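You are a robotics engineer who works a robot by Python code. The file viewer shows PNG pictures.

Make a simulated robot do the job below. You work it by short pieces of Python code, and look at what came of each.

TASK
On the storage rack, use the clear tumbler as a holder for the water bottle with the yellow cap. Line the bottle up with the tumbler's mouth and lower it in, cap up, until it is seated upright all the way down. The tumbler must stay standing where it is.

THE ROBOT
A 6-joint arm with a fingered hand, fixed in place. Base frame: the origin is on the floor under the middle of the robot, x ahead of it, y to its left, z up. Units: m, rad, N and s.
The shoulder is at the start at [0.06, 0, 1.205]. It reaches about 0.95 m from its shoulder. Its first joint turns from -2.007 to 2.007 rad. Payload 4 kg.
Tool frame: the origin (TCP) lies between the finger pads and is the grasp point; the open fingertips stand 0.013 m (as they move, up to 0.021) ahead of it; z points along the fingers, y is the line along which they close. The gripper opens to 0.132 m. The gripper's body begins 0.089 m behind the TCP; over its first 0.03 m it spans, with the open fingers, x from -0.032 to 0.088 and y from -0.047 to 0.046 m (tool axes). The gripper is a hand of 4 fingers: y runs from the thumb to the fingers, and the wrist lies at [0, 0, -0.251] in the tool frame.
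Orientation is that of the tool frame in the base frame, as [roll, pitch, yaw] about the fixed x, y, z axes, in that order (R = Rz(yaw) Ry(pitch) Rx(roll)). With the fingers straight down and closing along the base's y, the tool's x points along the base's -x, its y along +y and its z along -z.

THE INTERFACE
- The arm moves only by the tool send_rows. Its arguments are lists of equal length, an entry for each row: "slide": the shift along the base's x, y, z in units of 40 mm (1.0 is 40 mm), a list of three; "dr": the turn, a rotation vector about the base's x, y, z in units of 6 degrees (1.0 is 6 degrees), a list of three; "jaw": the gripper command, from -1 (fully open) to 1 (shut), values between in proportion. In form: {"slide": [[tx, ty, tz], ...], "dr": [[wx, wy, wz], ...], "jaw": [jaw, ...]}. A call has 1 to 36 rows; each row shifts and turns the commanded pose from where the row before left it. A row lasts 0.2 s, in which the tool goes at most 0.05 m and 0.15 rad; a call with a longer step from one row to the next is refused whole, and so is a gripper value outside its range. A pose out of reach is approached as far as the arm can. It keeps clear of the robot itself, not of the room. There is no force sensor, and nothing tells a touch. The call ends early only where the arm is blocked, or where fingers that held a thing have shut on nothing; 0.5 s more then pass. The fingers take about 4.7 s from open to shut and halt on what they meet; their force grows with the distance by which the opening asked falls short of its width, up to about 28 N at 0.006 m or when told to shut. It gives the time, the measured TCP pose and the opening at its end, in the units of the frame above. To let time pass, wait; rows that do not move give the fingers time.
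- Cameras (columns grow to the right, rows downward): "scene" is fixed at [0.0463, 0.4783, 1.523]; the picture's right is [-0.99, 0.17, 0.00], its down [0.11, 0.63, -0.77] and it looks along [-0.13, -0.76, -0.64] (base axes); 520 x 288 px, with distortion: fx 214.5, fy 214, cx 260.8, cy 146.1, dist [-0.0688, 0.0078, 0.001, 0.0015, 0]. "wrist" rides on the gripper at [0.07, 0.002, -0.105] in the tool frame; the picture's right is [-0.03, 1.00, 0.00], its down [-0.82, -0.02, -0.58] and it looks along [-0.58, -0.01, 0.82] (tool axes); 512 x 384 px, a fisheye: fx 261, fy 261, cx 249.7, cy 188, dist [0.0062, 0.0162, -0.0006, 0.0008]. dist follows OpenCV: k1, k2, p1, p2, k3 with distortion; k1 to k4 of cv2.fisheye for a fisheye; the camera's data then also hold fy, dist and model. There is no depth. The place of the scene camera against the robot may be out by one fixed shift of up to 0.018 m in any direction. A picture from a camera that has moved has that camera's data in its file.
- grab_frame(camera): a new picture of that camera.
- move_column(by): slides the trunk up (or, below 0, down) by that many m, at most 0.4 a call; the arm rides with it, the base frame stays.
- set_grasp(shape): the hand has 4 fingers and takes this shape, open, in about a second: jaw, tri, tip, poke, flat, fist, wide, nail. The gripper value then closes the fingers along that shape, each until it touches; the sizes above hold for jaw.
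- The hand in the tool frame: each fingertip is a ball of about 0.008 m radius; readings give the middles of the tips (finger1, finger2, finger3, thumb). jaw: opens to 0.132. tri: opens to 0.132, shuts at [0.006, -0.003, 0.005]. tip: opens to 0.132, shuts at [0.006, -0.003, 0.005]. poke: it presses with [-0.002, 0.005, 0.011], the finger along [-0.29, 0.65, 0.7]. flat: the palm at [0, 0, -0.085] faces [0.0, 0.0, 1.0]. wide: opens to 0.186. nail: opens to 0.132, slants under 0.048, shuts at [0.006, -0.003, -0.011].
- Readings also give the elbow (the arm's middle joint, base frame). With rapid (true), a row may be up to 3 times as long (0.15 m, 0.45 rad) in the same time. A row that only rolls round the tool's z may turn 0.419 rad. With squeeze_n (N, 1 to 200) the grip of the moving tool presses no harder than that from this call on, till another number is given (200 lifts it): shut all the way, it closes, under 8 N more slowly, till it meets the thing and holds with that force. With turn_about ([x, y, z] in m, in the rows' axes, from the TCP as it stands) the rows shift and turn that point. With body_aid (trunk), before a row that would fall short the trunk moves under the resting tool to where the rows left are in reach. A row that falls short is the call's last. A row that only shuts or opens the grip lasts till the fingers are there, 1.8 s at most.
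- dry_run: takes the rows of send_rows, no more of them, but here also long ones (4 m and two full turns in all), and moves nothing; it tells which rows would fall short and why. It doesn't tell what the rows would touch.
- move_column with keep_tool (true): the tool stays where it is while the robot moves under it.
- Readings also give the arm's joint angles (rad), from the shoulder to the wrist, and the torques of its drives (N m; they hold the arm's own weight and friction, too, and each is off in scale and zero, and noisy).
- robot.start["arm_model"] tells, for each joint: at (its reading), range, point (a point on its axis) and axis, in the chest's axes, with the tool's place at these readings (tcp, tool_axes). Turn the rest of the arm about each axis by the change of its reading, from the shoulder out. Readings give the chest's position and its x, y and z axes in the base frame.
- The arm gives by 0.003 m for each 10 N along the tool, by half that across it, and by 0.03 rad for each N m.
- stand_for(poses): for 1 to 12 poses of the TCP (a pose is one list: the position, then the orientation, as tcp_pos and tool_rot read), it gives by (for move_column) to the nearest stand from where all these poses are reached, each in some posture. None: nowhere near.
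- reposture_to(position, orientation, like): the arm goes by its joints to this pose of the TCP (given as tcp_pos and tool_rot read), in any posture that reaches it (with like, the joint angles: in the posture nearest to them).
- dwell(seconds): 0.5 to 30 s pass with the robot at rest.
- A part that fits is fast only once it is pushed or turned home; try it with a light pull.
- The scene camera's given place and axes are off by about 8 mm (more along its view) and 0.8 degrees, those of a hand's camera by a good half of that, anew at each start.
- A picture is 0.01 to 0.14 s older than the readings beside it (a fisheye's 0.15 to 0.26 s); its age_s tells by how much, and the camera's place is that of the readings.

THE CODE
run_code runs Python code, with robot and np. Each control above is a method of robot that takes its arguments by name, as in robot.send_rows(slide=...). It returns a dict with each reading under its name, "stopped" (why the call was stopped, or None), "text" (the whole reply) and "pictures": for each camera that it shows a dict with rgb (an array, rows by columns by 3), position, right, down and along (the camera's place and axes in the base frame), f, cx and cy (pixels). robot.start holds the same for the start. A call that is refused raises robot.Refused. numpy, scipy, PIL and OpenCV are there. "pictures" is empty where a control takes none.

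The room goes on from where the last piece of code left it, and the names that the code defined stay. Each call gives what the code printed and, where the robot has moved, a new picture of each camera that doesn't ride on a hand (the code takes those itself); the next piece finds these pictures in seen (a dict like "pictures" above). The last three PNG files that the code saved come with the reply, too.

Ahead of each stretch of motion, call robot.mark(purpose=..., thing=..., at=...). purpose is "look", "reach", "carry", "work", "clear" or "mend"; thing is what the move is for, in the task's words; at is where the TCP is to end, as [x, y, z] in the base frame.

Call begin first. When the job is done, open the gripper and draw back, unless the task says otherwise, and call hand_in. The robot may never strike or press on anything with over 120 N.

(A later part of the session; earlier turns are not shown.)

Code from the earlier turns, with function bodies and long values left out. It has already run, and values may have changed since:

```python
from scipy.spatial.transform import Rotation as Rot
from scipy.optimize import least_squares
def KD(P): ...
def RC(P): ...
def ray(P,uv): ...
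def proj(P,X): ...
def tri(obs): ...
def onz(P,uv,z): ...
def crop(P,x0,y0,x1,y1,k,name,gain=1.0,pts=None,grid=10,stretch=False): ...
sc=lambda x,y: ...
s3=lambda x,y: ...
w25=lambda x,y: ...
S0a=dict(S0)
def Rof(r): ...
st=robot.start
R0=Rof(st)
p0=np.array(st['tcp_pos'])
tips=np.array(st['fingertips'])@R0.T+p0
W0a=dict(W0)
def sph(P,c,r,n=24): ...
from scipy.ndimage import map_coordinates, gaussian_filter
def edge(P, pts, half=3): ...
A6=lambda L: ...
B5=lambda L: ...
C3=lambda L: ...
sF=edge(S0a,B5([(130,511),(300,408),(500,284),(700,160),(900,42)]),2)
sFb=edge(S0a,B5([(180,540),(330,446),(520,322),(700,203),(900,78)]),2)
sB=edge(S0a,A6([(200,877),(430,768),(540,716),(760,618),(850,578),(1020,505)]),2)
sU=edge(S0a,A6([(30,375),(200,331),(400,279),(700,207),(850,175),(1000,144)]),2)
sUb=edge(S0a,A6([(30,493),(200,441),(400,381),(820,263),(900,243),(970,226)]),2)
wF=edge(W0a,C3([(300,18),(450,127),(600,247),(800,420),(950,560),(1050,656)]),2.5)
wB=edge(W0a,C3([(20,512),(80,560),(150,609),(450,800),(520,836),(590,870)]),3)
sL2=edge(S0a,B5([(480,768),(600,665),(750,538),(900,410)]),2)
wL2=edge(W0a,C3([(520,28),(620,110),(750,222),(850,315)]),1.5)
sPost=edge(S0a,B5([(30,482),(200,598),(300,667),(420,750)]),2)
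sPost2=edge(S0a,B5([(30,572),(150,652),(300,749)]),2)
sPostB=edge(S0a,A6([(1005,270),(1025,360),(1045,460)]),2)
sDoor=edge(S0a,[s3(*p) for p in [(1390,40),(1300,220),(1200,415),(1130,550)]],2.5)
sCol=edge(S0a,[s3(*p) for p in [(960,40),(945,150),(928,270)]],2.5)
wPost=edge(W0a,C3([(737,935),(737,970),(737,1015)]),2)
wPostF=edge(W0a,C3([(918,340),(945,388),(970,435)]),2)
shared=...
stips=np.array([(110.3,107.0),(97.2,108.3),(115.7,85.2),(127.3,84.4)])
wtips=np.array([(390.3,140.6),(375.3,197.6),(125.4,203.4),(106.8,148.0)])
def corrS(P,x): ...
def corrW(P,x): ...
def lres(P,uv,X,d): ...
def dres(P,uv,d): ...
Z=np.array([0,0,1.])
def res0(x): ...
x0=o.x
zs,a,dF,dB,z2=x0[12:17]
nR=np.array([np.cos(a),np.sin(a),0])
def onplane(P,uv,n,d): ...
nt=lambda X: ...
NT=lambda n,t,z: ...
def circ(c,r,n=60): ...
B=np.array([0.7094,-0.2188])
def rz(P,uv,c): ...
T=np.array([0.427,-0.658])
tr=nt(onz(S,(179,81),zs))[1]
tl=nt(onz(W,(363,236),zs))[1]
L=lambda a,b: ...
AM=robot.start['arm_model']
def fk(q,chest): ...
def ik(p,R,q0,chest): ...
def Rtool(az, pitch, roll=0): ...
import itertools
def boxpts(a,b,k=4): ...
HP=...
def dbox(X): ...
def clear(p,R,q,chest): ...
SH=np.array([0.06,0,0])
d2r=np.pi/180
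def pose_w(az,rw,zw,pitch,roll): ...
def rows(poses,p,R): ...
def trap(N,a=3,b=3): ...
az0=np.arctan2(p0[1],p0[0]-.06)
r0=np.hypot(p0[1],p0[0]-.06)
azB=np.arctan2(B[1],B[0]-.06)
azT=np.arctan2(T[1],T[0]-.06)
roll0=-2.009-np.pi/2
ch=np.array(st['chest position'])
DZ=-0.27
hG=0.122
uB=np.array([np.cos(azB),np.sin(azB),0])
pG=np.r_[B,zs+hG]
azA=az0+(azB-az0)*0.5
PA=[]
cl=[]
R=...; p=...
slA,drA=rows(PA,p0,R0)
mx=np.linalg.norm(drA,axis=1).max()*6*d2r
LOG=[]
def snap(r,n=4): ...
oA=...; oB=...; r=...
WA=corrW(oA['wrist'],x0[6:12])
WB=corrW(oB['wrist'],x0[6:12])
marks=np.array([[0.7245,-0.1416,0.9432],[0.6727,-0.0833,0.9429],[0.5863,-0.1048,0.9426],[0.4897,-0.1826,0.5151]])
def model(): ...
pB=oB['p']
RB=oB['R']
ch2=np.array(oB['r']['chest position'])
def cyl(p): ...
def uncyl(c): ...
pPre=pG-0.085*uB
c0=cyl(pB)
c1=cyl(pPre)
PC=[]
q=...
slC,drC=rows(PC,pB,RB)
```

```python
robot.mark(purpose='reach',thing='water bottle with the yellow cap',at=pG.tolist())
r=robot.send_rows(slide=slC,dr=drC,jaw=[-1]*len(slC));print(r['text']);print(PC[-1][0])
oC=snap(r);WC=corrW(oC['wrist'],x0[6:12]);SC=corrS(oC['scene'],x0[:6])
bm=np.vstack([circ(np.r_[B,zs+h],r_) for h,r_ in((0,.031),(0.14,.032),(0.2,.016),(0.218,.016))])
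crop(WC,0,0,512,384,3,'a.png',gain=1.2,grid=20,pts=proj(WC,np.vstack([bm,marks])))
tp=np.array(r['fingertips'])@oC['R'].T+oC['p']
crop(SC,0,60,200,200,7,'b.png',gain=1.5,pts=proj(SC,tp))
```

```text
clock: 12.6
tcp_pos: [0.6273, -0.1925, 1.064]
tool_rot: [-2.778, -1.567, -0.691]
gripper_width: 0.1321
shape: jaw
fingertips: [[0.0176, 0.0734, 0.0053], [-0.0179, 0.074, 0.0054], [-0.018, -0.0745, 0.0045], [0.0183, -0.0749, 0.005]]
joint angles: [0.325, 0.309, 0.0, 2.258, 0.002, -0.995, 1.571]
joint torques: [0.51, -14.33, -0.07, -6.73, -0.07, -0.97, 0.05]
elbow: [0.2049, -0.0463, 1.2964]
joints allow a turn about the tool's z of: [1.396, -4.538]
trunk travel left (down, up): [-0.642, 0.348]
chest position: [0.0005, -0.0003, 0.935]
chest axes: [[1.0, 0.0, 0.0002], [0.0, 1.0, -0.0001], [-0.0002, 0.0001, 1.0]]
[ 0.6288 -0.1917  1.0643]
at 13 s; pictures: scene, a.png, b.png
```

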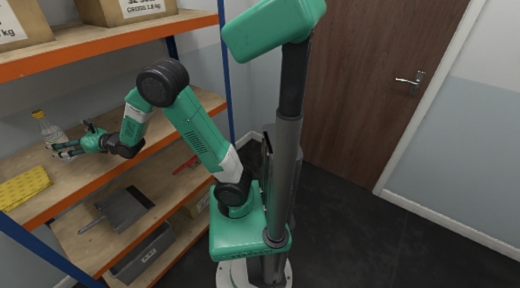

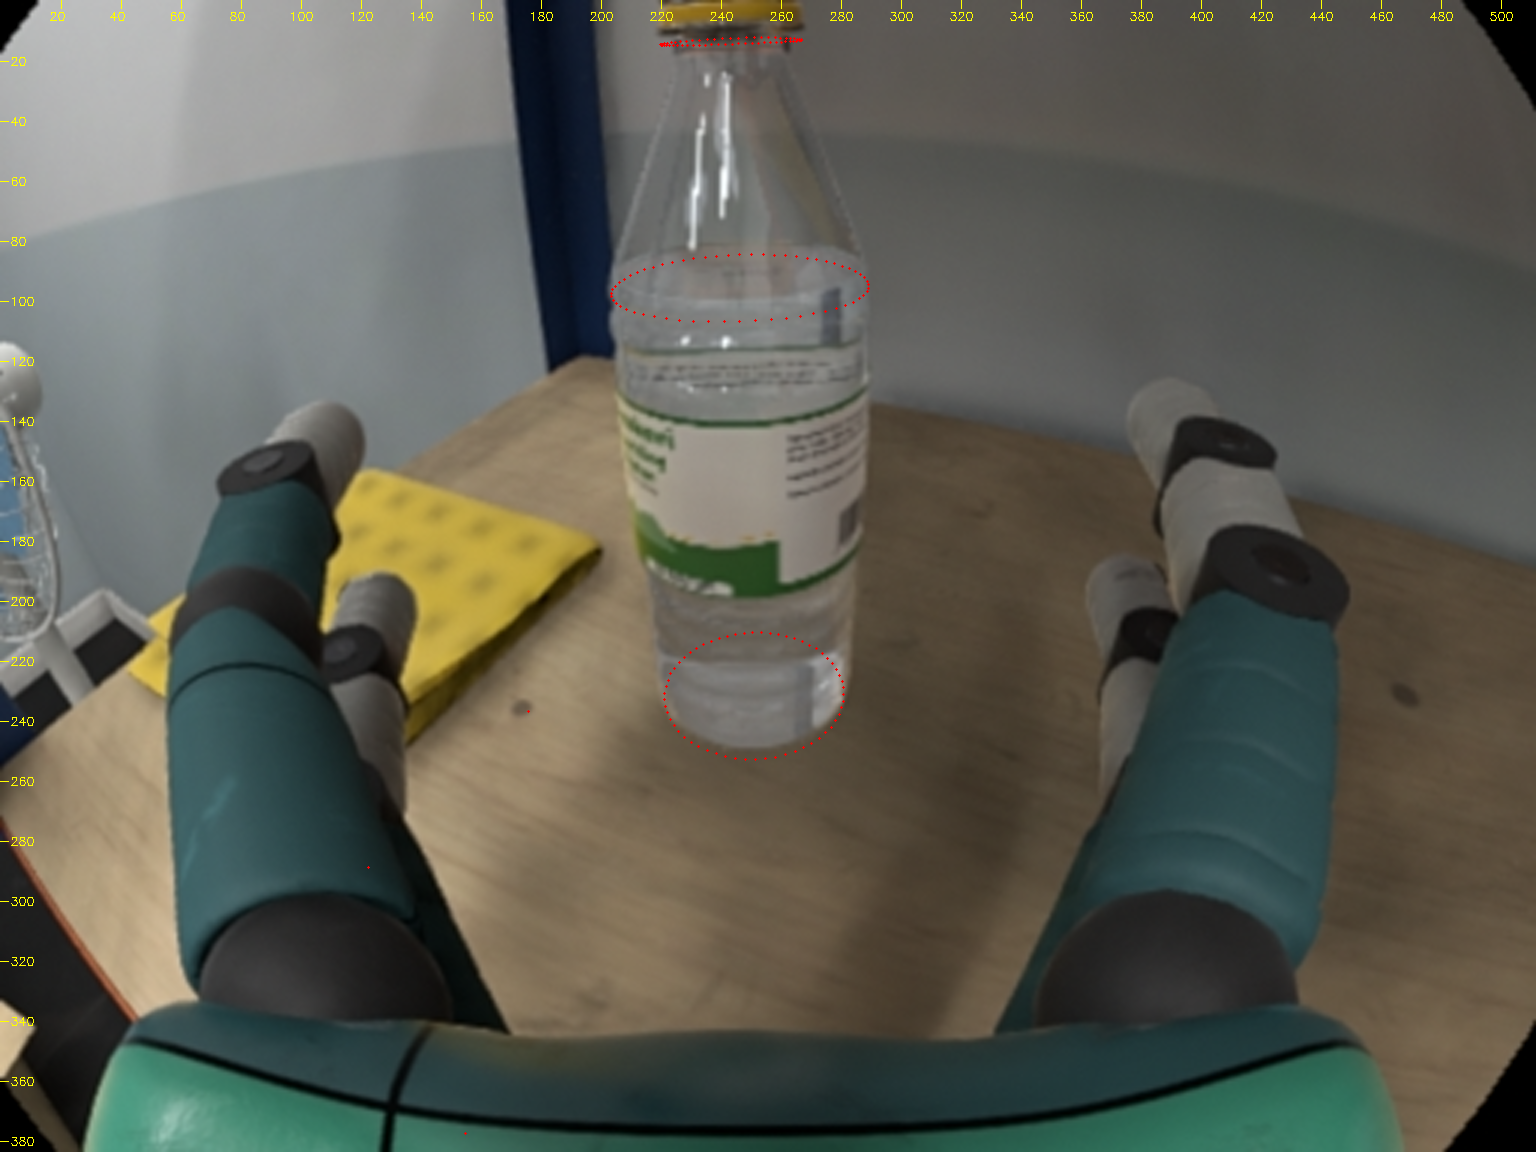

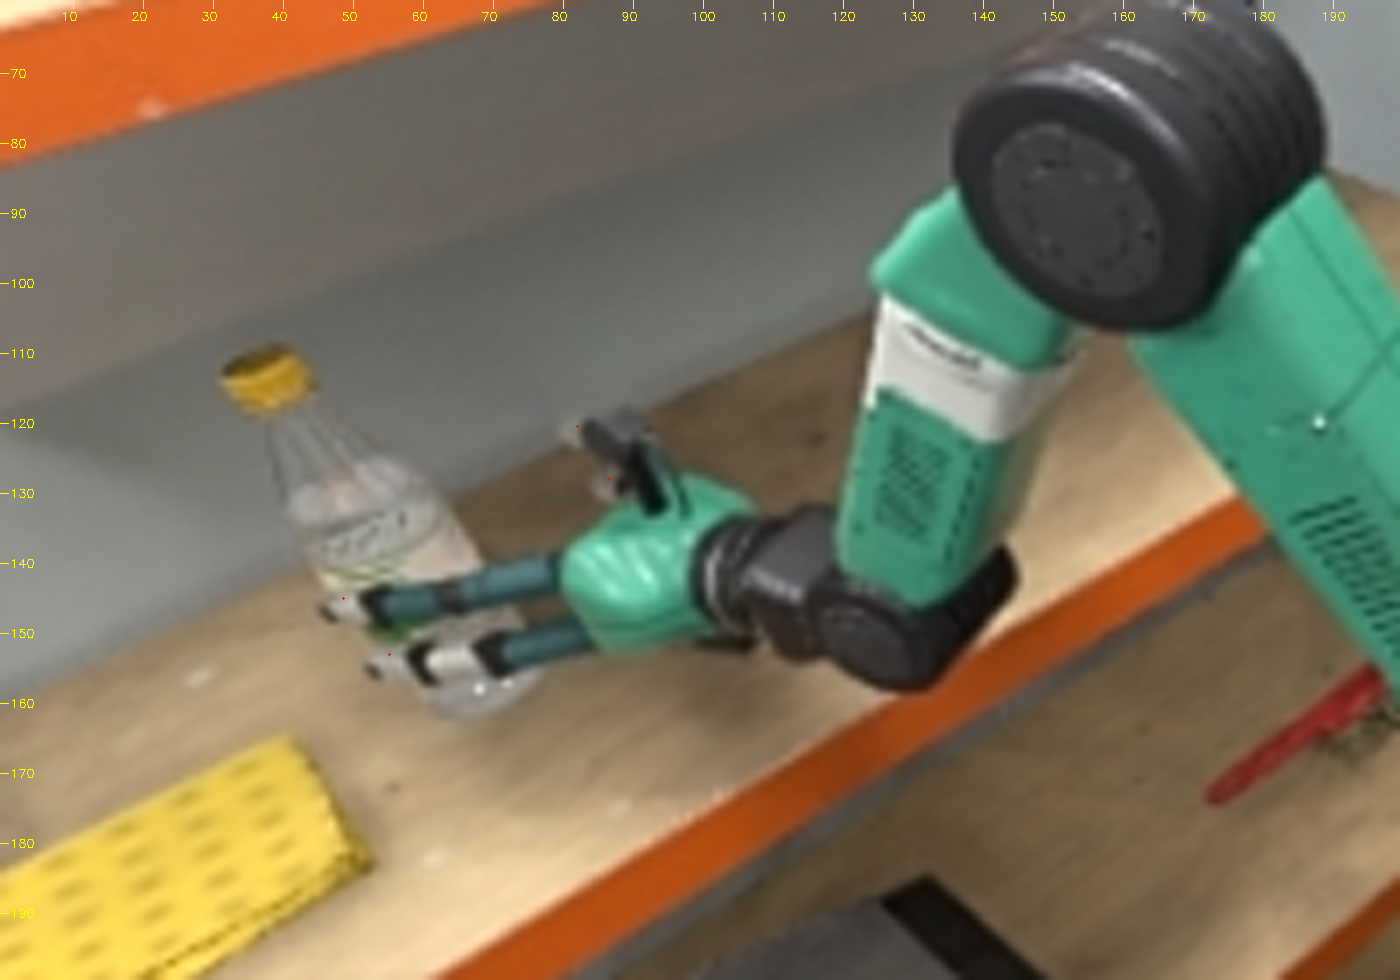

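```python
def blob(P,uv,sg=1.2,w=4,sign=None):
    g=P['rgb'].astype(float).mean(2);d=gaussian_filter(g,sg)-gaussian_filter(g,sg*2.5)
    if sign is None: sign=np.sign(map_coordinates(d,[[uv[1]],[uv[0]]])[0])
    xs=np.arange(-2,2.01,.1);X,Y=np.meshgrid(uv[0]+xs,uv[1]+xs);v=sign*map_coordinates(d,[Y,X],order=3);i=np.argmax(v);return np.array([X.ravel()[i],Y.ravel()[i]])
V={'S':S0a,'0':W0a,'A':oA['wrist'],'B':oB['wrist'],'C':oC['wrist']}
A3=lambda x,y:((x+.5)/3-.5+80,(y+.5)/3-.5);c3=lambda x,y:((x+.5)/3-.5,(y+.5)/3-.5)
PT={'knot':(1,{'S':shared[0][0],'0':shared[0][1],'A':A3(329,35),'C':c3(521,708)}),
'w1':(1,{'S':shared[1][0],'0':shared[1][1],'A':A3(272,129)}),
'w2':(1,{'0':shared[2][1],'A':A3(347,223)}),
'w3':(1,{'0':(275.3,155.6),'A':A3(393,284),'B':c3(497,69)}),
'w4':(1,{'0':(47.3,154.3),'A':A3(1009,133)}),
'k2':(1,{'S':A6([(699,736)])[0],'A':A3(826,47),'C':c3(1405,694)}),
'k3':(1,{'S':A6([(811,711)])[0],'A':A3(906,143)}),
'low':(0,{'S':shared[3][0],'0':shared[3][1],'A':A3(517,395),'B':c3(764,360)})}
for k,(on,d) in PT.items():
    for v in d:
        n_=blob(V[v],d[v],sg=1.0 if v=='S' else 1.6);print(k,v,np.round(n_-d[v],1),end='; ');d[v]=n_
PT['cap']=(0,{'S':(37.6,113.7),'0':(215.5,322.6)})
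PT['green']=(0,{'0':(220.6,249.0),'C':c3(779,541)})
PT['corner']=(1,{'0':(238,310),'C':c3(583,354)})
aF=edge(V['A'],[A3(*p) for p in [(120,210),(300,268),(500,342),(700,431),(880,520)]],1.5)
bF=edge(V['B'],[c3(*p) for p in [(150,36),(400,71),(650,140),(900,232),(1100,325),(1400,517)]],2)
cL=edge(V['C'],[c3(*p) for p in [(619,430),(627,480),(637,540)]],2.5);cR=edge(V['C'],[c3(*p) for p in [(868,420),(865,470),(862,525)]],2.5)
oL=edge(V['0'],[(205.3,250),(204.5,255),(203.5,261)],2);oR=edge(V['0'],[(238.5,255),(238.3,260),(238,265)],2)
def cylres(P,uv,c,r_):
    d=ray(P,uv);m=np.cross(d,Z);m/=np.linalg.norm(m,axis=1)[:,None];w=np.r_[c,0]-P['position']
    return (np.abs(m@w)-r_)/np.hypot(w[0],w[1])*np.hypot(d[:,0],d[:,1])*P['f']
tpC=np.array(oC['r']['fingertips'])@oC['R'].T+oC['p']
stC=np.array([(81.6,121.0),(86.6,128.6),(54.2,154.2),(47.6,146.1)])
keys=['0','A','B','C']
def cams(x):
    C={'S':corrS(V['S'],x[:6])}
    for i,k in enumerate(keys): C[k]=corrS(corrW(V[k],x[6:12]),x[20+6*i:26+6*i])
    return C
def res1(x):
    C=cams(x);S=C['S'];W=C['0'];zs,a,dF,dB,z2=x[12:17];Bc=x[17:19];rb=x[19]
    n=np.array([np.cos(a),np.sin(a),0]);t=np.cross(Z,n)
    r=[x[:3]/0.013,x[3:6]/0.012,x[6:9]/0.003,x[9:12]/0.006,(x[20:20+6*len(keys)].reshape(-1,6)/[.0006,.0006,.0006,.002,.002,.002]).ravel()]
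    r+=[(proj(S,tips)-stips).ravel()/0.7,(proj(S,tpC)-stC).ravel()/0.8,(proj(corrW(V['0'],x[6:12]),tips)-wtips).ravel()/1.2]
    for P,uv,d,z in((S,sF,dF,zs),(W,wF,dF,zs),(C['A'],aF,dF,zs),(C['B'],bF,dF,zs),(S,sB,dB,zs),(W,wB[1:],dB,zs),(S,sL2,dF,z2),(W,wL2,dF,z2)): r.append(lres(P,uv,n*d+Z*z,t)/0.8)
    for P,uv,d in((S,sU,t),(S,sUb,t),(S,sFb,t),(S,sPost,Z),(S,sPost2,Z),(S,sPostB,Z),(S,sDoor,Z),(S,sCol,Z),(W,wPost,Z),(W,wPostF,Z)): r.append(dres(P,uv,d)/0.4)
    for k,(on,d) in PT.items():
        X,_=tri([(C[v],d[v]) for v in d]); r+=[(proj(C[v],X)-d[v])/(.4 if k not in('cap','green','corner') else .8) for v in d]
        if on:r.append([(X[2]-zs)/0.0007])
        if k=='cap':r.append((X[:2]-Bc)/0.001)
        if k=='green':r.append([(np.linalg.norm(X[:2]-Bc)-rb)/0.001])
    for P,uv in((C['C'],cL),(C['C'],cR),(W,oL),(W,oR)): r.append(cylres(P,uv,Bc,rb)/0.8)
    return np.concatenate(r)
o=least_squares(res1,np.r_[x0,B,.032,np.zeros(24)],loss='soft_l1',x_scale=0.01)
x1=o.x;print();print(x1[:20],o.cost,np.sqrt(np.diag(np.linalg.inv(o.jac.T@o.jac)))[:20]);print(np.round(o.fun,1))
C=cams(x1);B1=x1[17:19];zs=x1[12]
for uv in [(667,100),(645,180),(622,240),(611,280),(611,320),(616,380),(652,620),(662,700),(800,90),(835,180),(858,240),(868,280),(869,330),(855,620),(848,700)]: print(uv,np.round(rz(C['C'],c3(*uv),B1),4))
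crop(C['C'],190,0,305,130,9,'a.png',stretch=True)
crop(C['C'],190,130,305,260,9,'b.png',stretch=True)
```

```text
knot S [0.1 0.2]; knot 0 [0.1 0. ]; knot A [0.3 0.3]; knot C [0.2 0. ]; w1 S [-0.1  0.1]; w1 0 [0.1 0.3]; w1 A [ 0.  -0.4]; w2 0 [-0.1  0.5]; w2 A [-0.2 -0.4]; w3 0 [ 1.7 -0.7]; w3 A [-1.1  1.2]; w3 B [-0.1 -0.1]; w4 0 [0.1 0.2]; w4 A [-0.2 -0.1]; k2 S [-0.1  0. ]; k2 A [-0.1  0.2]; k2 C [-0.2  0.3]; k3 S [-0.1  0. ]; k3 A [-0.1  0. ]; low S [-0.2 -0.3]; low 0 [-0.4  0. ]; low A [-0.1 -0.2]; low B [ 0.1 -0.1]; 
[ 0.0047  0.0087 -0.012   0.0167  0.005   0.0024  0.0001 -0.0001 -0.0016
 -0.0051  0.0051  0.0009  0.9477 -0.7863  0.4494  0.8899  0.5216  0.7042
 -0.2179  0.0323] 38.717196178482126 [0.0033 0.0038 0.003  0.0022 0.0022 0.0036 0.0005 0.0004 0.0006 0.0016
 0.0022 0.0028 0.0016 0.0036 0.0011 0.0031 0.0056 0.0017 0.0011 0.0004]
[ 0.4  0.7 -0.9  1.4  0.4  0.2  0.  -0.  -0.5 -0.9  0.8  0.1 -0.1  0.1
 -0.2  0.1  0.  -3.1 -0.7 -0.4 -0.2 -1.1  2.6  5.5  0.8  1.5  0.9  0.1
 -0.7  0.4 -0.3 -0.7 -1.8  0.3  0.5 -0.1  0.4  0.5  0.7  0.6  0.5  0.9
 -0.1  0.8 -0.2  0.  -0.7 -0.1  0.4 -0.3  0.4 -0.3 -0.2  1.5  0.4 -0.8
 -0.4 -0.9 -0.2 -0.5 -0.5 -0.5 -0.8 -0.7 -0.8  0.5  0.6  0.7 -0.4  0.2
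  0.2  0.7  0.3  0.1  0.4 -0.2 -0.9 -0.6 -0.1  0.4  0.8 -2.4 -1.2 -0.1
  0.   0.  -0.2 -0.  -0.6  0.2  1.   0.1 -0.2  0.1  0.2  0.2 -0.1 -0.2
 -0.1  0.  -2.4 -0.3  0.2  0.3 -0.1 -0.1 -0.   0.4  0.   0.1 -0.3 -0.2
 -0.1  0.5  0.6 -0.1 -0.5 -0.5  0.2  0.1 -0.  -0.2  0.  -0.  -0.   0.2
 -0.1 -0.1  0.6  0.4 -0.2 -0.8 -0.3 -0.1  0.4  0.2  0.  -0.2 -0.  -0.1
  0.2 -0.6 -0.2 -0.2 -0.5 -0.1  0.2  0.3  0.4  0.1 -0.5 -0.1 -0.1 -0.3
  0.2  0.3 -0.1 -0.   0.  -0.1  0.   0.1 -0.7  0.5  0.3  0.  -1.6  1.5
 -0.4 -0.7 -0.  -0.6 -0.1  0.1  0.2 -0.1 -0.3 -0.3 -0.   0.1  1.2  0.1
 -0.1 -0.2 -0.2 -0.2  0.2 -0.1  0.8  0.4  0.1 -0.   0.8 -0.1 -0.1 -0.1
  0.  -0.1 -0.2 -0.5  0.   0.1  0.1  0.1  0.1 -0.5 -0.1 -0.8 -0.  -0.
  0.7  0.9 -0.7  0.3  0.3 -2.6 -2.1  0.8  0.7 -0.7  0.1 -2.4]
(667, 100) [0.0153 0.1798]
(645, 180) [0.0213 0.1613]
(622, 240) [0.0277 0.1475]
(611, 280) [0.0311 0.1381]
(611, 320) [0.032 0.128]
(616, 380) [0.0323 0.1122]
(652, 620) [0.0303 0.034 ]
(662, 700) [ 0.0306 -0.0006]
(800, 90) [-0.0146  0.1812]
(835, 180) [-0.0226  0.1601]
(858, 240) [-0.0282  0.1458]
(868, 280) [-0.0308  0.1361]
(869, 330) [-0.0315  0.1234]
(855, 620) [-0.0324  0.0322]
(848, 700) [-0.0323 -0.0027]
at 13 s; pictures: a.png, b.png
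```

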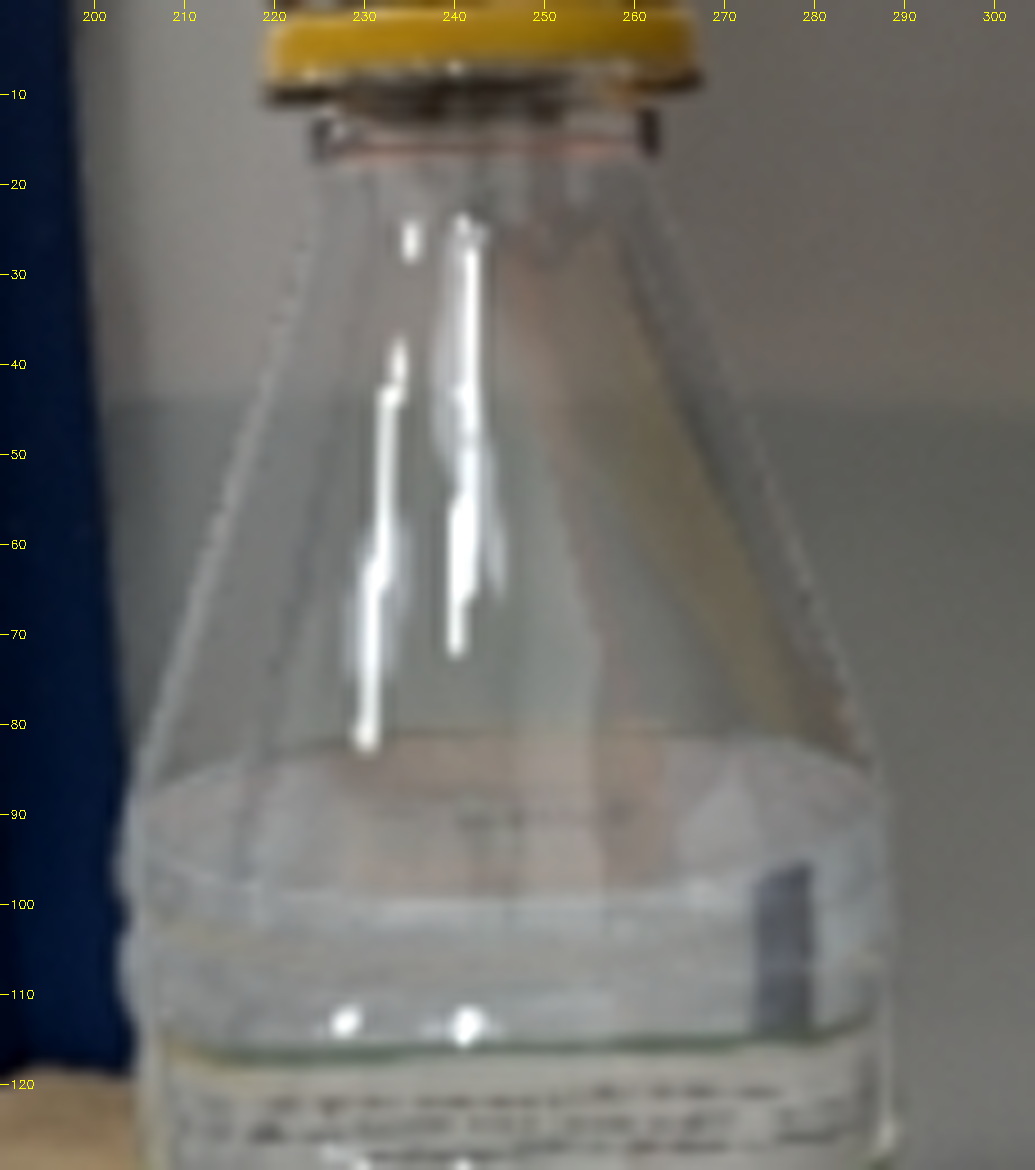

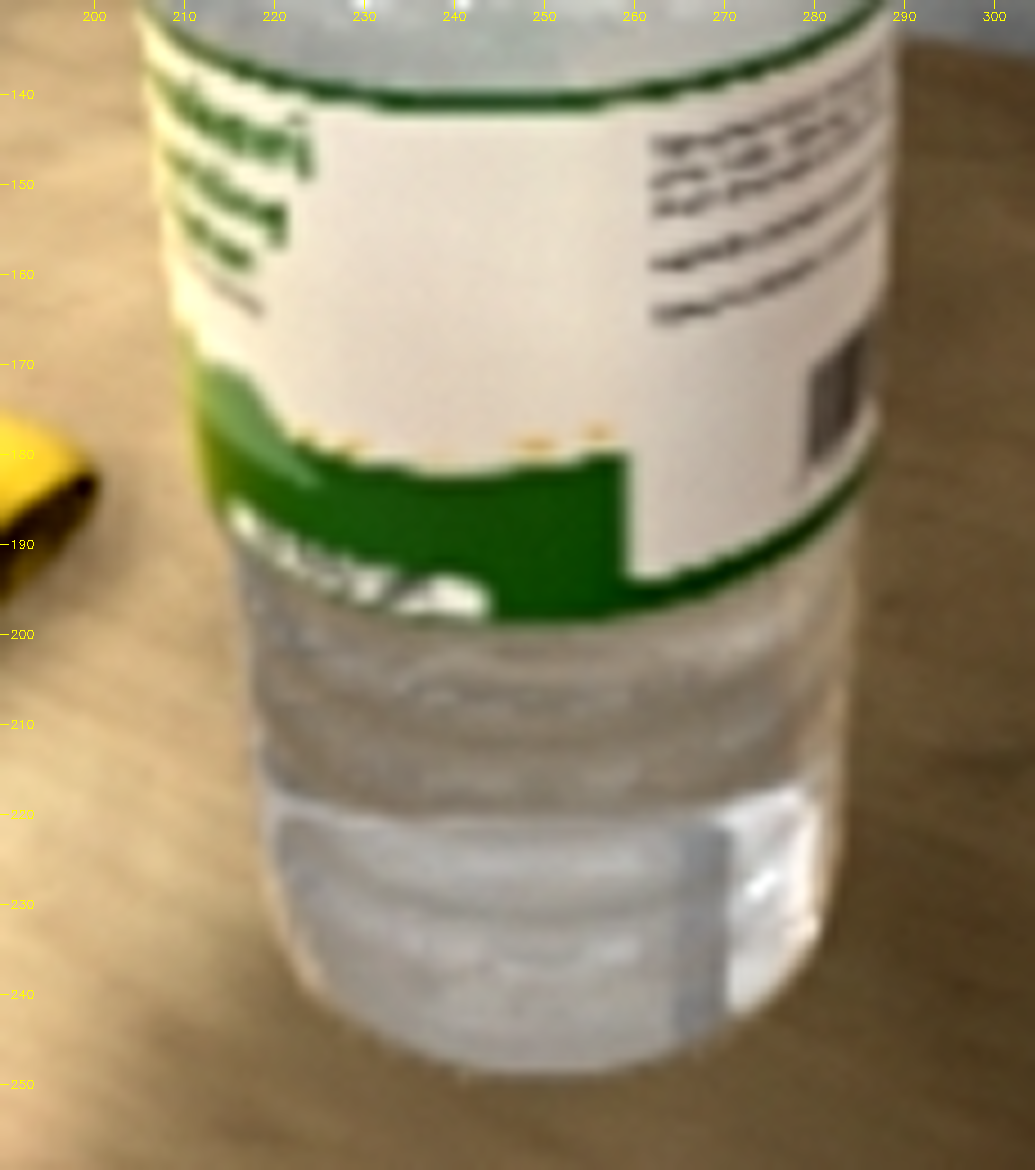

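```python
# inner floor disc outline, rim and outer wall points of the tumbler
cA=lambda x,y:((x+.5)/14-.5+430,(y+.5)/14-.5+35); c0_=lambda x,y:((x+.5)/10-.5,(y+.5)/10-.5+90); cS=lambda x,y:((x+.5)/20-.5+135,(y+.5)/20-.5+70)
floor=[('A',[cA(*p) for p in [(212,390),(235,480),(290,580),(490,500),(455,400),(390,320),(320,290)]]),('0',[c0_(*p) for p in [(40,235),(110,268),(160,335),(190,420),(10,435),(45,485)]])]
rim=[('A',[cA(*p) for p in [(610,448),(660,515),(715,568)]]),('S',[cS(*p) for p in [(250,325),(275,370),(350,248),(525,248),(552,280),(420,355)]])]
wall=[('A',[cA(*p) for p in [(390,695),(560,650),(720,605),(200,300),(300,235)]]),('0',[c0_(*p) for p in [(220,475),(110,580),(10,665),(80,197)]])]
def ringres(P,uv,c,z,r_):
    q=proj(P,circ(np.r_[c,z],r_,240));uv=np.array(uv);o=[]
    for p in uv:
        i=np.argmin(((q-p)**2).sum(1));t=q[(i+1)%240]-q[i-1];t/=np.linalg.norm(t);o.append(t[0]*(p-q[i])[1]-t[1]*(p-q[i])[0])
    return np.array(o)
def wallres(P,uv,c,z0,r0_,z1,r1_):
    o=[]
    for p in uv:
        d=ray(P,p);s0=np.linalg.norm(np.r_[c,(z0+z1)/2]-P['position']);ss=s0+np.linspace(-.12,.12,1201);X=P['position']+ss[:,None]*d
        g=np.hypot(X[:,0]-c[0],X[:,1]-c[1])-(r0_+(r1_-r0_)*(X[:,2]-z0)/(z1-z0));o.append(g.min()/s0*P['f'])
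    return np.array(o)
def resT(y):
    c=y[:2];zf,rf,H,rr,rb=y[2:]
    return np.concatenate([ringres(C[v],u,c,zs+zf,rf) for v,u in floor]+[ringres(C[v],u,c,zs+H,rr-.0015) for v,u in rim]+[wallres(C[v],u,c,zs,rb,zs+H,rr) for v,u in wall]+[proj(C['S'],np.r_[c,zs+zf])-cS(495,572),[(zf-.007)/.004]])
o=least_squares(resT,np.r_[T,.007,.032,.088,.04,.036],x_scale=.01,diff_step=1e-4);yT=o.x;print(yT,np.round(o.fun,1))
def tm(y): return np.vstack([circ(np.r_[y[:2],zs+y[2]],y[3]),circ(np.r_[y[:2],zs+y[4]],y[5]),circ(np.r_[y[:2],zs],y[6])])
crop(C['S'],135,70,185,115,20,'a.png',stretch=True,grid=5,pts=proj(C['S'],tm(yT)))
```

```text
[ 0.4255 -0.6499  0.0081  0.0319  0.0907  0.0422  0.0356] [-0.  -0.6 -0.5  0.4  0.2  0.  -0.5 -0.   0.   0.2  0.9 -0.1  0.2 -0.4
 -0.2  0.4 -0.3  0.7  0.2 -0.3 -0.5 -0.1  0.7  0.3 -0.1 -0.2 -0.2  0.
  0.5 -0.1 -0.7 -0.1  0.2  0.3]
at 13 s; pictures: a.png
```

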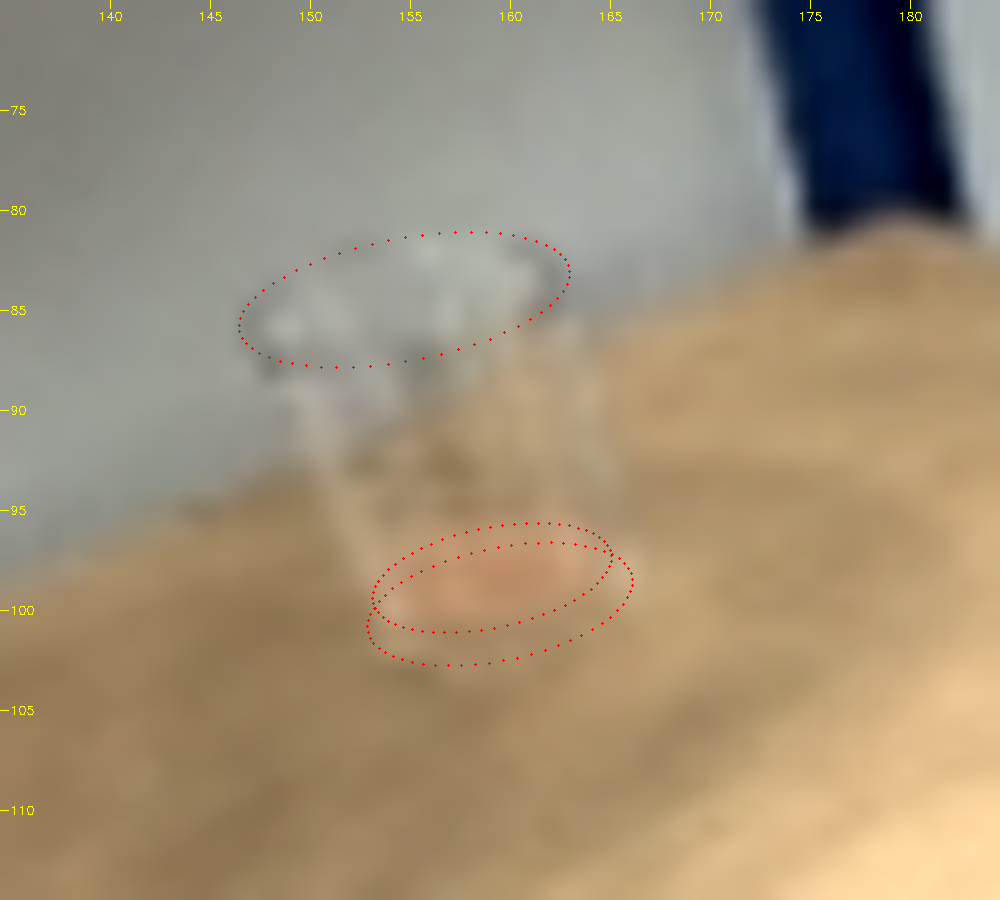

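```python
hG=0.117;pG=np.r_[B1,zs+hG];RG=PC[-1][1]
cmd=PC[-1]
def go(poses,jaw,**kw):
    global cmd
    sl,dr=rows(poses,*cmd);j=[jaw]*len(sl) if np.isscalar(jaw) else list(jaw)
    r=robot.send_rows(slide=sl,dr=dr,jaw=j,**kw);cmd=poses[-1];print(r['text']);print('cmd',cmd[0],'rot err',Rot.from_matrix(Rof(r)@cmd[1].T).as_rotvec());return r
robot.mark(purpose='reach',thing='water bottle with the yellow cap',at=pG.tolist())
r=go([(cmd[0]+(pG-cmd[0])*s,RG) for s in trap(5,1,2)],-0.3)
oD=snap(r);WD=corrW(oD['wrist'],x1[6:12])
bm=np.vstack([circ(np.r_[B1,zs+h],r_) for h,r_ in((0.005,.031),(0.135,.0315))])
crop(WD,0,0,512,384,3,'a.png',gain=1.2,grid=20,pts=proj(WD,bm))
print((pG-oD['p'])@oD['R'])
```

```text
clock: 14.0
tcp_pos: [0.7026, -0.2184, 1.0647]
tool_rot: [-2.6, -1.567, -0.871]
gripper_width: 0.0841
shape: jaw
fingertips: [[0.0184, 0.0492, 0.0059], [-0.0184, 0.0491, 0.0061], [-0.0177, -0.049, 0.0061], [0.0188, -0.0506, 0.0061]]
joint angles: [0.326, 0.454, 0.0, 1.981, 0.0, -0.864, 1.571]
joint torques: [0.03, -18.63, -0.06, -6.78, 0.02, -0.97, 0.02]
elbow: [0.2537, -0.0663, 1.2719]
joints allow a turn about the tool's z of: [1.396, -4.538]
trunk travel left (down, up): [-0.642, 0.348]
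chest position: [0.0006, -0.0004, 0.935]
chest axes: [[1.0, 0.0, 0.0], [0.0, 1.0, 0.0], [0.0, 0.0, 1.0]]
cmd [ 0.7042 -0.2179  1.0647] rot err [ 0.0029  0.0025 -0.0044]
[ 0.     -0.001   0.0014]
at 14 s; pictures: scene, a.png
```

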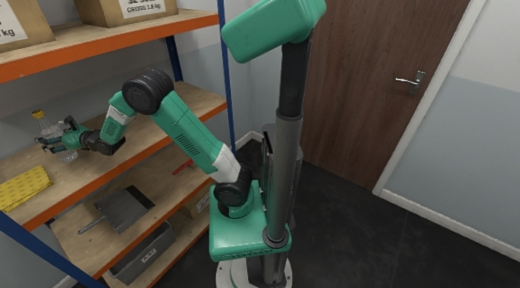

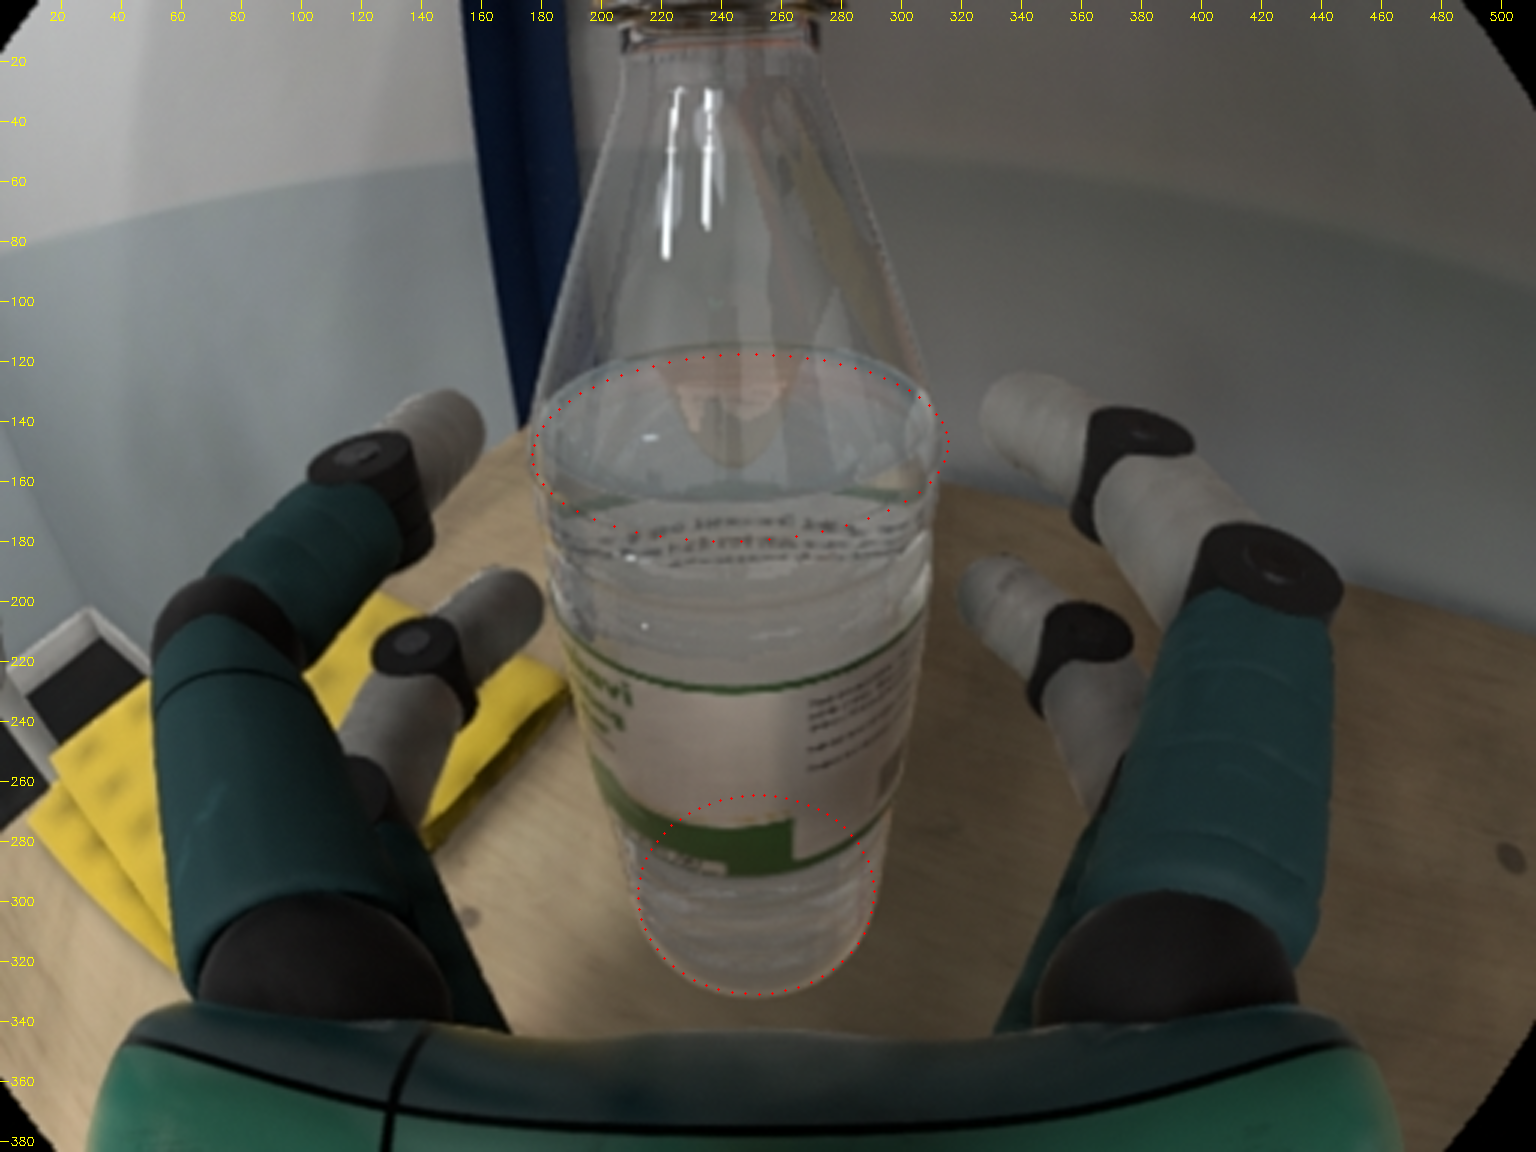

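```python
V['D']=oD['wrist']
dL=edge(V['D'],[c3(*p) for p in [(565,650),(578,710),(595,775)]],2.5);dR=edge(V['D'],[c3(*p) for p in [(923,640),(913,700),(901,765)]],2.5)
PT['green'][1]['D']=c3(792,819);PT['k2'][1]['D']=blob(V['D'],c3(1510,858),2.2);PT['knot'][1]['D']=c3(469,917)
keys=['0','A','B','C','D']
def res2(x):
    C=cams(x);return np.r_[res1(x),cylres(C['D'],dL,x[17:19],x[19])/.6,cylres(C['D'],dR,x[17:19],x[19])/.6]
o=least_squares(res2,np.r_[x1,np.zeros(6)],loss='soft_l1',x_scale=0.01);x2=o.x;print(x2[:20],o.cost);print(x2[20:].reshape(-1,6))
print((np.r_[x2[17:19],pG[2]]-oD['p']-x2[-6:-3])@oD['R'])
# label ring fit (radius given) in the hand frame
def darkline(P,us,v0,half=6):
    g=gaussian_filter(P['rgb'][...,0].astype(float),0.6);o=[]
    for u,v in zip(us,v0):
        vs=np.arange(v-half,v+half,.1);o.append((u,vs[np.argmin(map_coordinates(g,[vs,0*vs+u],order=3))]))
    return np.array(o)
us=np.arange(190,306,8.);lab=darkline(WD,us,np.interp(us,[186,200,220,245,270,290,308],[206,219,227,229.5,226,217,202]),4)
C=cams(x2);WD=corrW(oD['wrist'],x2[6:12])
f=least_squares(lambda y:np.r_[ringres(WD,lab,y[:2],y[2],x2[19]),cylres(WD,dL,y[:2],x2[19]),cylres(WD,dR,y[:2],x2[19])],np.r_[B1,zs+.105],x_scale=.01,diff_step=1e-5)
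print(f.x,np.round(f.fun,1),(f.x-oD['p'])@oD['R'])
```

```text
[ 0.0041  0.0096 -0.0116  0.0168  0.0048  0.0024  0.0003 -0.0001 -0.0016
 -0.0053  0.0046 -0.0001  0.9474 -0.7863  0.4495  0.8904  0.5208  0.7045
 -0.2178  0.0324] 42.12860052833162
[[-0.0001  0.0001 -0.0001  0.001  -0.     -0.0068]
 [-0.0004 -0.0002 -0.0001 -0.0024  0.0049  0.0101]
 [ 0.0005  0.001   0.0005  0.0002 -0.0016  0.0006]
 [-0.0001 -0.0002 -0.001   0.0011  0.0008 -0.0007]
 [-0.0001 -0.0003  0.     -0.0007  0.0004  0.0012]]
[ 0.     -0.0015  0.0016]
[ 0.7047 -0.2176  1.0587] [-0.2  0.   0.2  0.   0.2  0.1 -0.3  0.  -0.2 -0.3  0.  -0.  -0.   0.
  0.4 -0.7  0.6  0.1  0.3  0.4 -1.1] [-0.006  -0.0014  0.0017]
at 14 s; pictures: none, as the robot has not moved
```

```python
labD=f.x.copy();rb=x2[19]
robot.mark(purpose='reach',thing='water bottle with the yellow cap',at=pG.tolist())
r=go([cmd],1,squeeze_n=24)
oE=snap(r);WE=corrW(oE['wrist'],x2[6:12])
crop(WE,0,0,512,384,3,'a.png',gain=1.2,grid=20,pts=np.vstack([proj(WE,bm),lab]))
```

```text
clock: 16.1
tcp_pos: [0.7025, -0.2189, 1.0649]
tool_rot: [-1.464, -1.57, -2.002]
gripper_width: 0.0559
shape: jaw
fingertips: [[0.0178, 0.03, 0.004], [-0.0175, 0.0308, 0.004], [-0.0178, -0.0372, 0.0046], [0.0197, -0.0371, 0.0041]]
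joint angles: [0.328, 0.454, 0.0, 1.981, -0.002, -0.864, 1.573]
joint torques: [-0.48, -16.37, -0.06, -6.0, -0.18, -0.5, 0.03]
elbow: [0.2537, -0.0663, 1.2719]
joints allow a turn about the tool's z of: [1.396, -4.538]
trunk travel left (down, up): [-0.642, 0.348]
chest position: [0.0005, -0.0005, 0.935]
chest axes: [[1.0, 0.0, 0.0002], [0.0, 1.0, 0.0001], [-0.0002, -0.0001, 1.0]]
cmd [ 0.7042 -0.2179  1.0647] rot err [ 0.0007 -0.0003  0.0006]
at 16 s; pictures: scene, a.png
```

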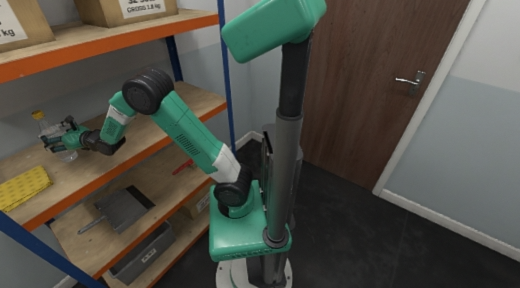

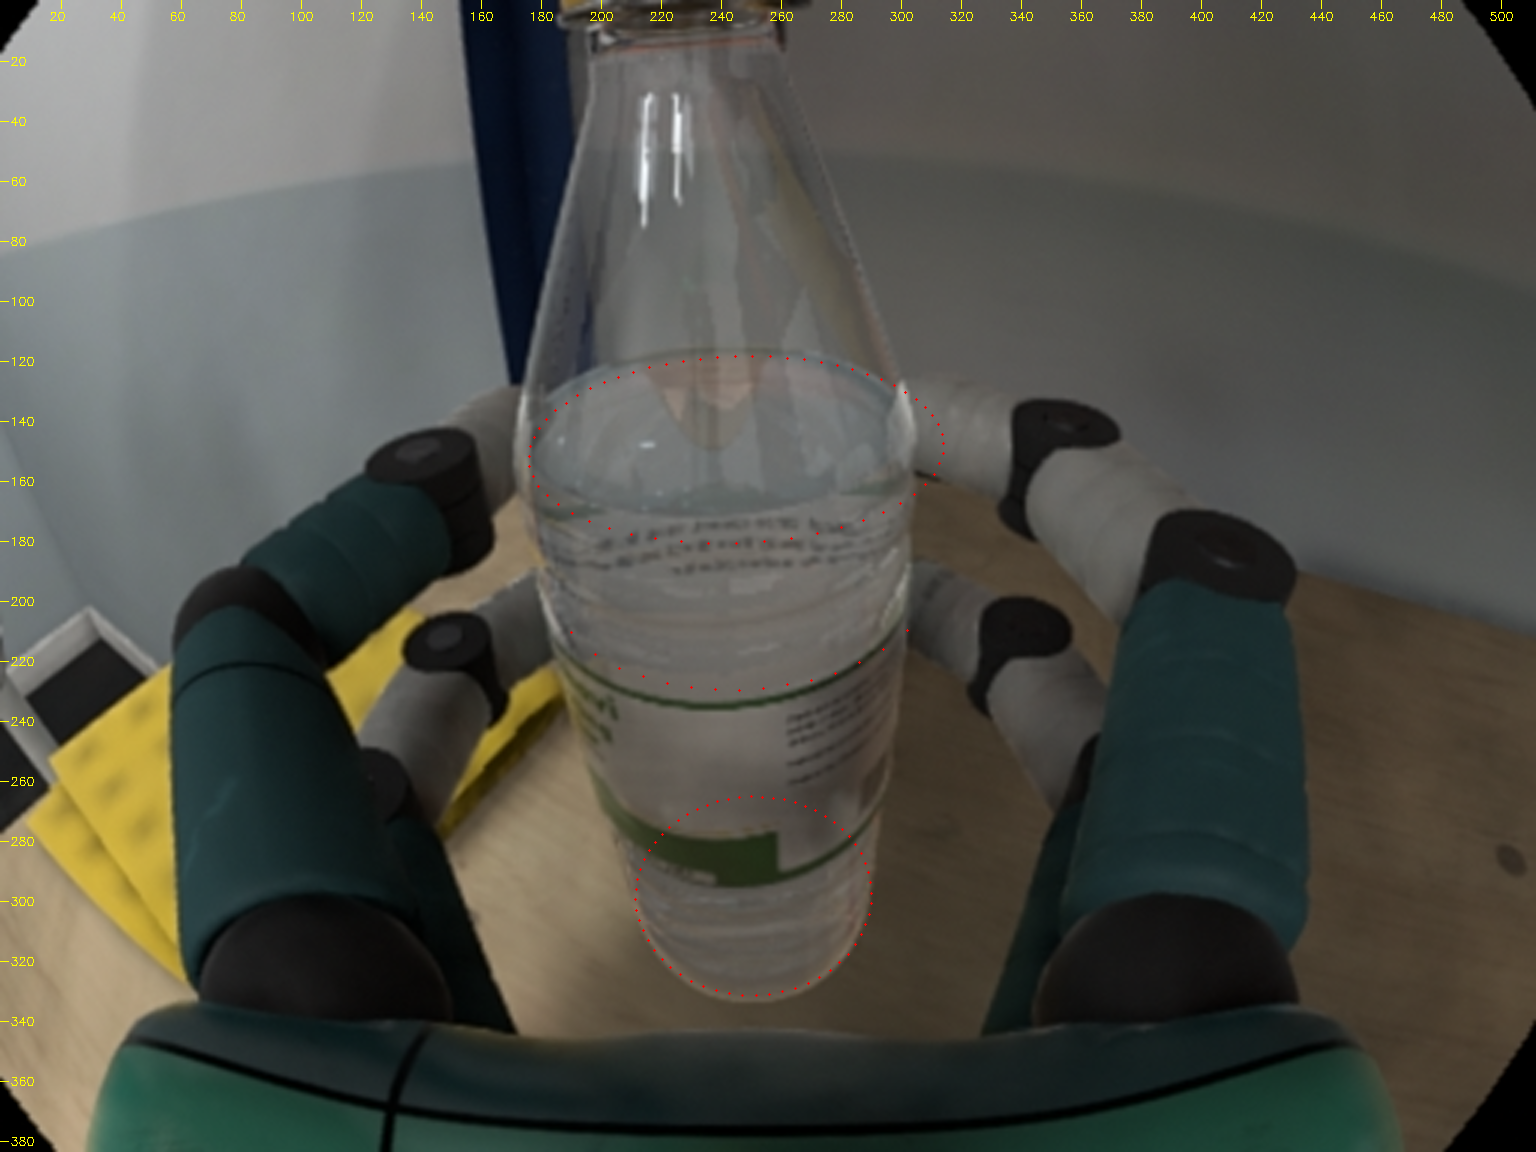

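```python
T=yT[:2].copy();cG=cyl(pG);cT=cyl(np.r_[T,pG[2]+0.115])
camT_p=(WE['position']-oE['p'])@oE['R'];camT_R=oE['R'].T@RC(WE)
def vcam(p,R):
    Q=dict(WE);Q['position']=p+R@camT_p;Q['right'],Q['down'],Q['along']=(R@camT_R).T;return Q
cM=np.array([cT[0]+21.5*d2r,0.5*(cG[1]+cT[1]),cT[2]])
uv=proj(vcam(uncyl(cM),Rtool(cM[0],0)),tm(yT));print(uv[60:120].min(0),uv[60:120].max(0),uv[120:].min(0),uv[120:].max(0))
def bez(P,N,a=3,b=3,w=np.array([.7,1,1])):
    s=np.linspace(0,1,400)[:,None];c=(1-s)**3*P[0]+3*s*(1-s)**2*P[1]+3*s*s*(1-s)*P[2]+s**3*P[3]
    l=np.r_[0,np.cumsum(np.linalg.norm(np.diff(c*w,axis=0),axis=1))];return np.stack([np.interp(trap(N,a,b),l/l[-1],c[:,i]) for i in range(3)],1)
cs=bez([cG,cG+[0,0,.11],cG+[-.04,0.003,.115],cM],15,4,3)
PD=[(uncyl(c),Rtool(c[0],0)) for c in cs];q=np.array(r['joint angles'])
for p,R in PD:
    q=ik(p,R,q,ch2);print(p,np.round(clear(p,R,q,ch2),3))
robot.mark(purpose='carry',thing='water bottle with the yellow cap',at=[float(T[0]),float(T[1]),float(pG[2]+.008)])
r=go(PD,1)
oF=snap(r);WF=corrW(oF['wrist'],x2[6:12])
crop(WF,0,0,512,384,3,'a.png',gain=1.3,grid=20,pts=np.vstack([proj(WF,tm(yT)),lab]))
crop(oF['scene'],40,40,220,160,8,'b.png',gain=1.6)
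```

```text
[467.048  261.5597] [523.1898 321.9348] [435.2011 305.6894] [477.0111 351.4655]
[ 0.7042 -0.218   1.0704] [0.166 0.079 0.213 0.082 0.125 0.075]
[ 0.7041 -0.2182  1.0818] [0.154 0.091 0.201 0.094 0.123 0.086]
[ 0.7039 -0.2193  1.0988] [0.137 0.108 0.184 0.111 0.12  0.103]
[ 0.7031 -0.223   1.1211] [0.115 0.13  0.162 0.133 0.112 0.125]
[ 0.7005 -0.235   1.1464] [0.09  0.155 0.137 0.158 0.1   0.149]
[ 0.6952 -0.2566  1.1629] [0.073 0.172 0.12  0.175 0.087 0.165]
[ 0.6881 -0.2823  1.1712] [0.065 0.18  0.112 0.183 0.078 0.173]
[ 0.6796 -0.3087  1.1754] [0.061 0.184 0.108 0.187 0.071 0.177]
[ 0.67   -0.335   1.1776] [0.058 0.187 0.105 0.19  0.067 0.18 ]
[ 0.6592 -0.3612  1.1788] [0.057 0.188 0.104 0.191 0.063 0.181]
[ 0.6474 -0.3871  1.1794] [0.057 0.188 0.104 0.191 0.06  0.181]
[ 0.6344 -0.4126  1.1796] [0.056 0.189 0.103 0.192 0.057 0.182]
[ 0.6239 -0.4314  1.1797] [0.056 0.189 0.103 0.192 0.056 0.182]
[ 0.6166 -0.4439  1.1797] [0.056 0.189 0.103 0.192 0.054 0.182]
[ 0.6128 -0.4501  1.1797] [0.056 0.189 0.103 0.192 0.054 0.182]
clock: 19.7
tcp_pos: [0.6112, -0.452, 1.1788]
tool_rot: [2.552, -1.566, -0.098]
gripper_width: 0.0514
shape: jaw
fingertips: [[0.0183, 0.0246, 0.0027], [-0.0184, 0.0295, 0.0041], [-0.0185, -0.0351, 0.0042], [0.0186, -0.0342, 0.0042]]
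joint angles: [0.686, 0.374, 0.0, 1.672, 0.003, -0.471, 1.566]
joint torques: [-0.68, -22.49, -0.01, -10.88, 0.14, -1.73, -0.02]
elbow: [0.1983, -0.1115, 1.2865]
joints allow a turn about the tool's z of: [1.396, -4.538]
trunk travel left (down, up): [-0.642, 0.348]
chest position: [0.0008, -0.0006, 0.935]
chest axes: [[1.0, 0.0, -0.0003], [0.0, 1.0, 0.0002], [0.0003, -0.0002, 1.0]]
cmd [ 0.6128 -0.4501  1.1797] rot err [ 0.0005  0.0048 -0.0043]
at 20 s; pictures: scene, a.png, b.png
```

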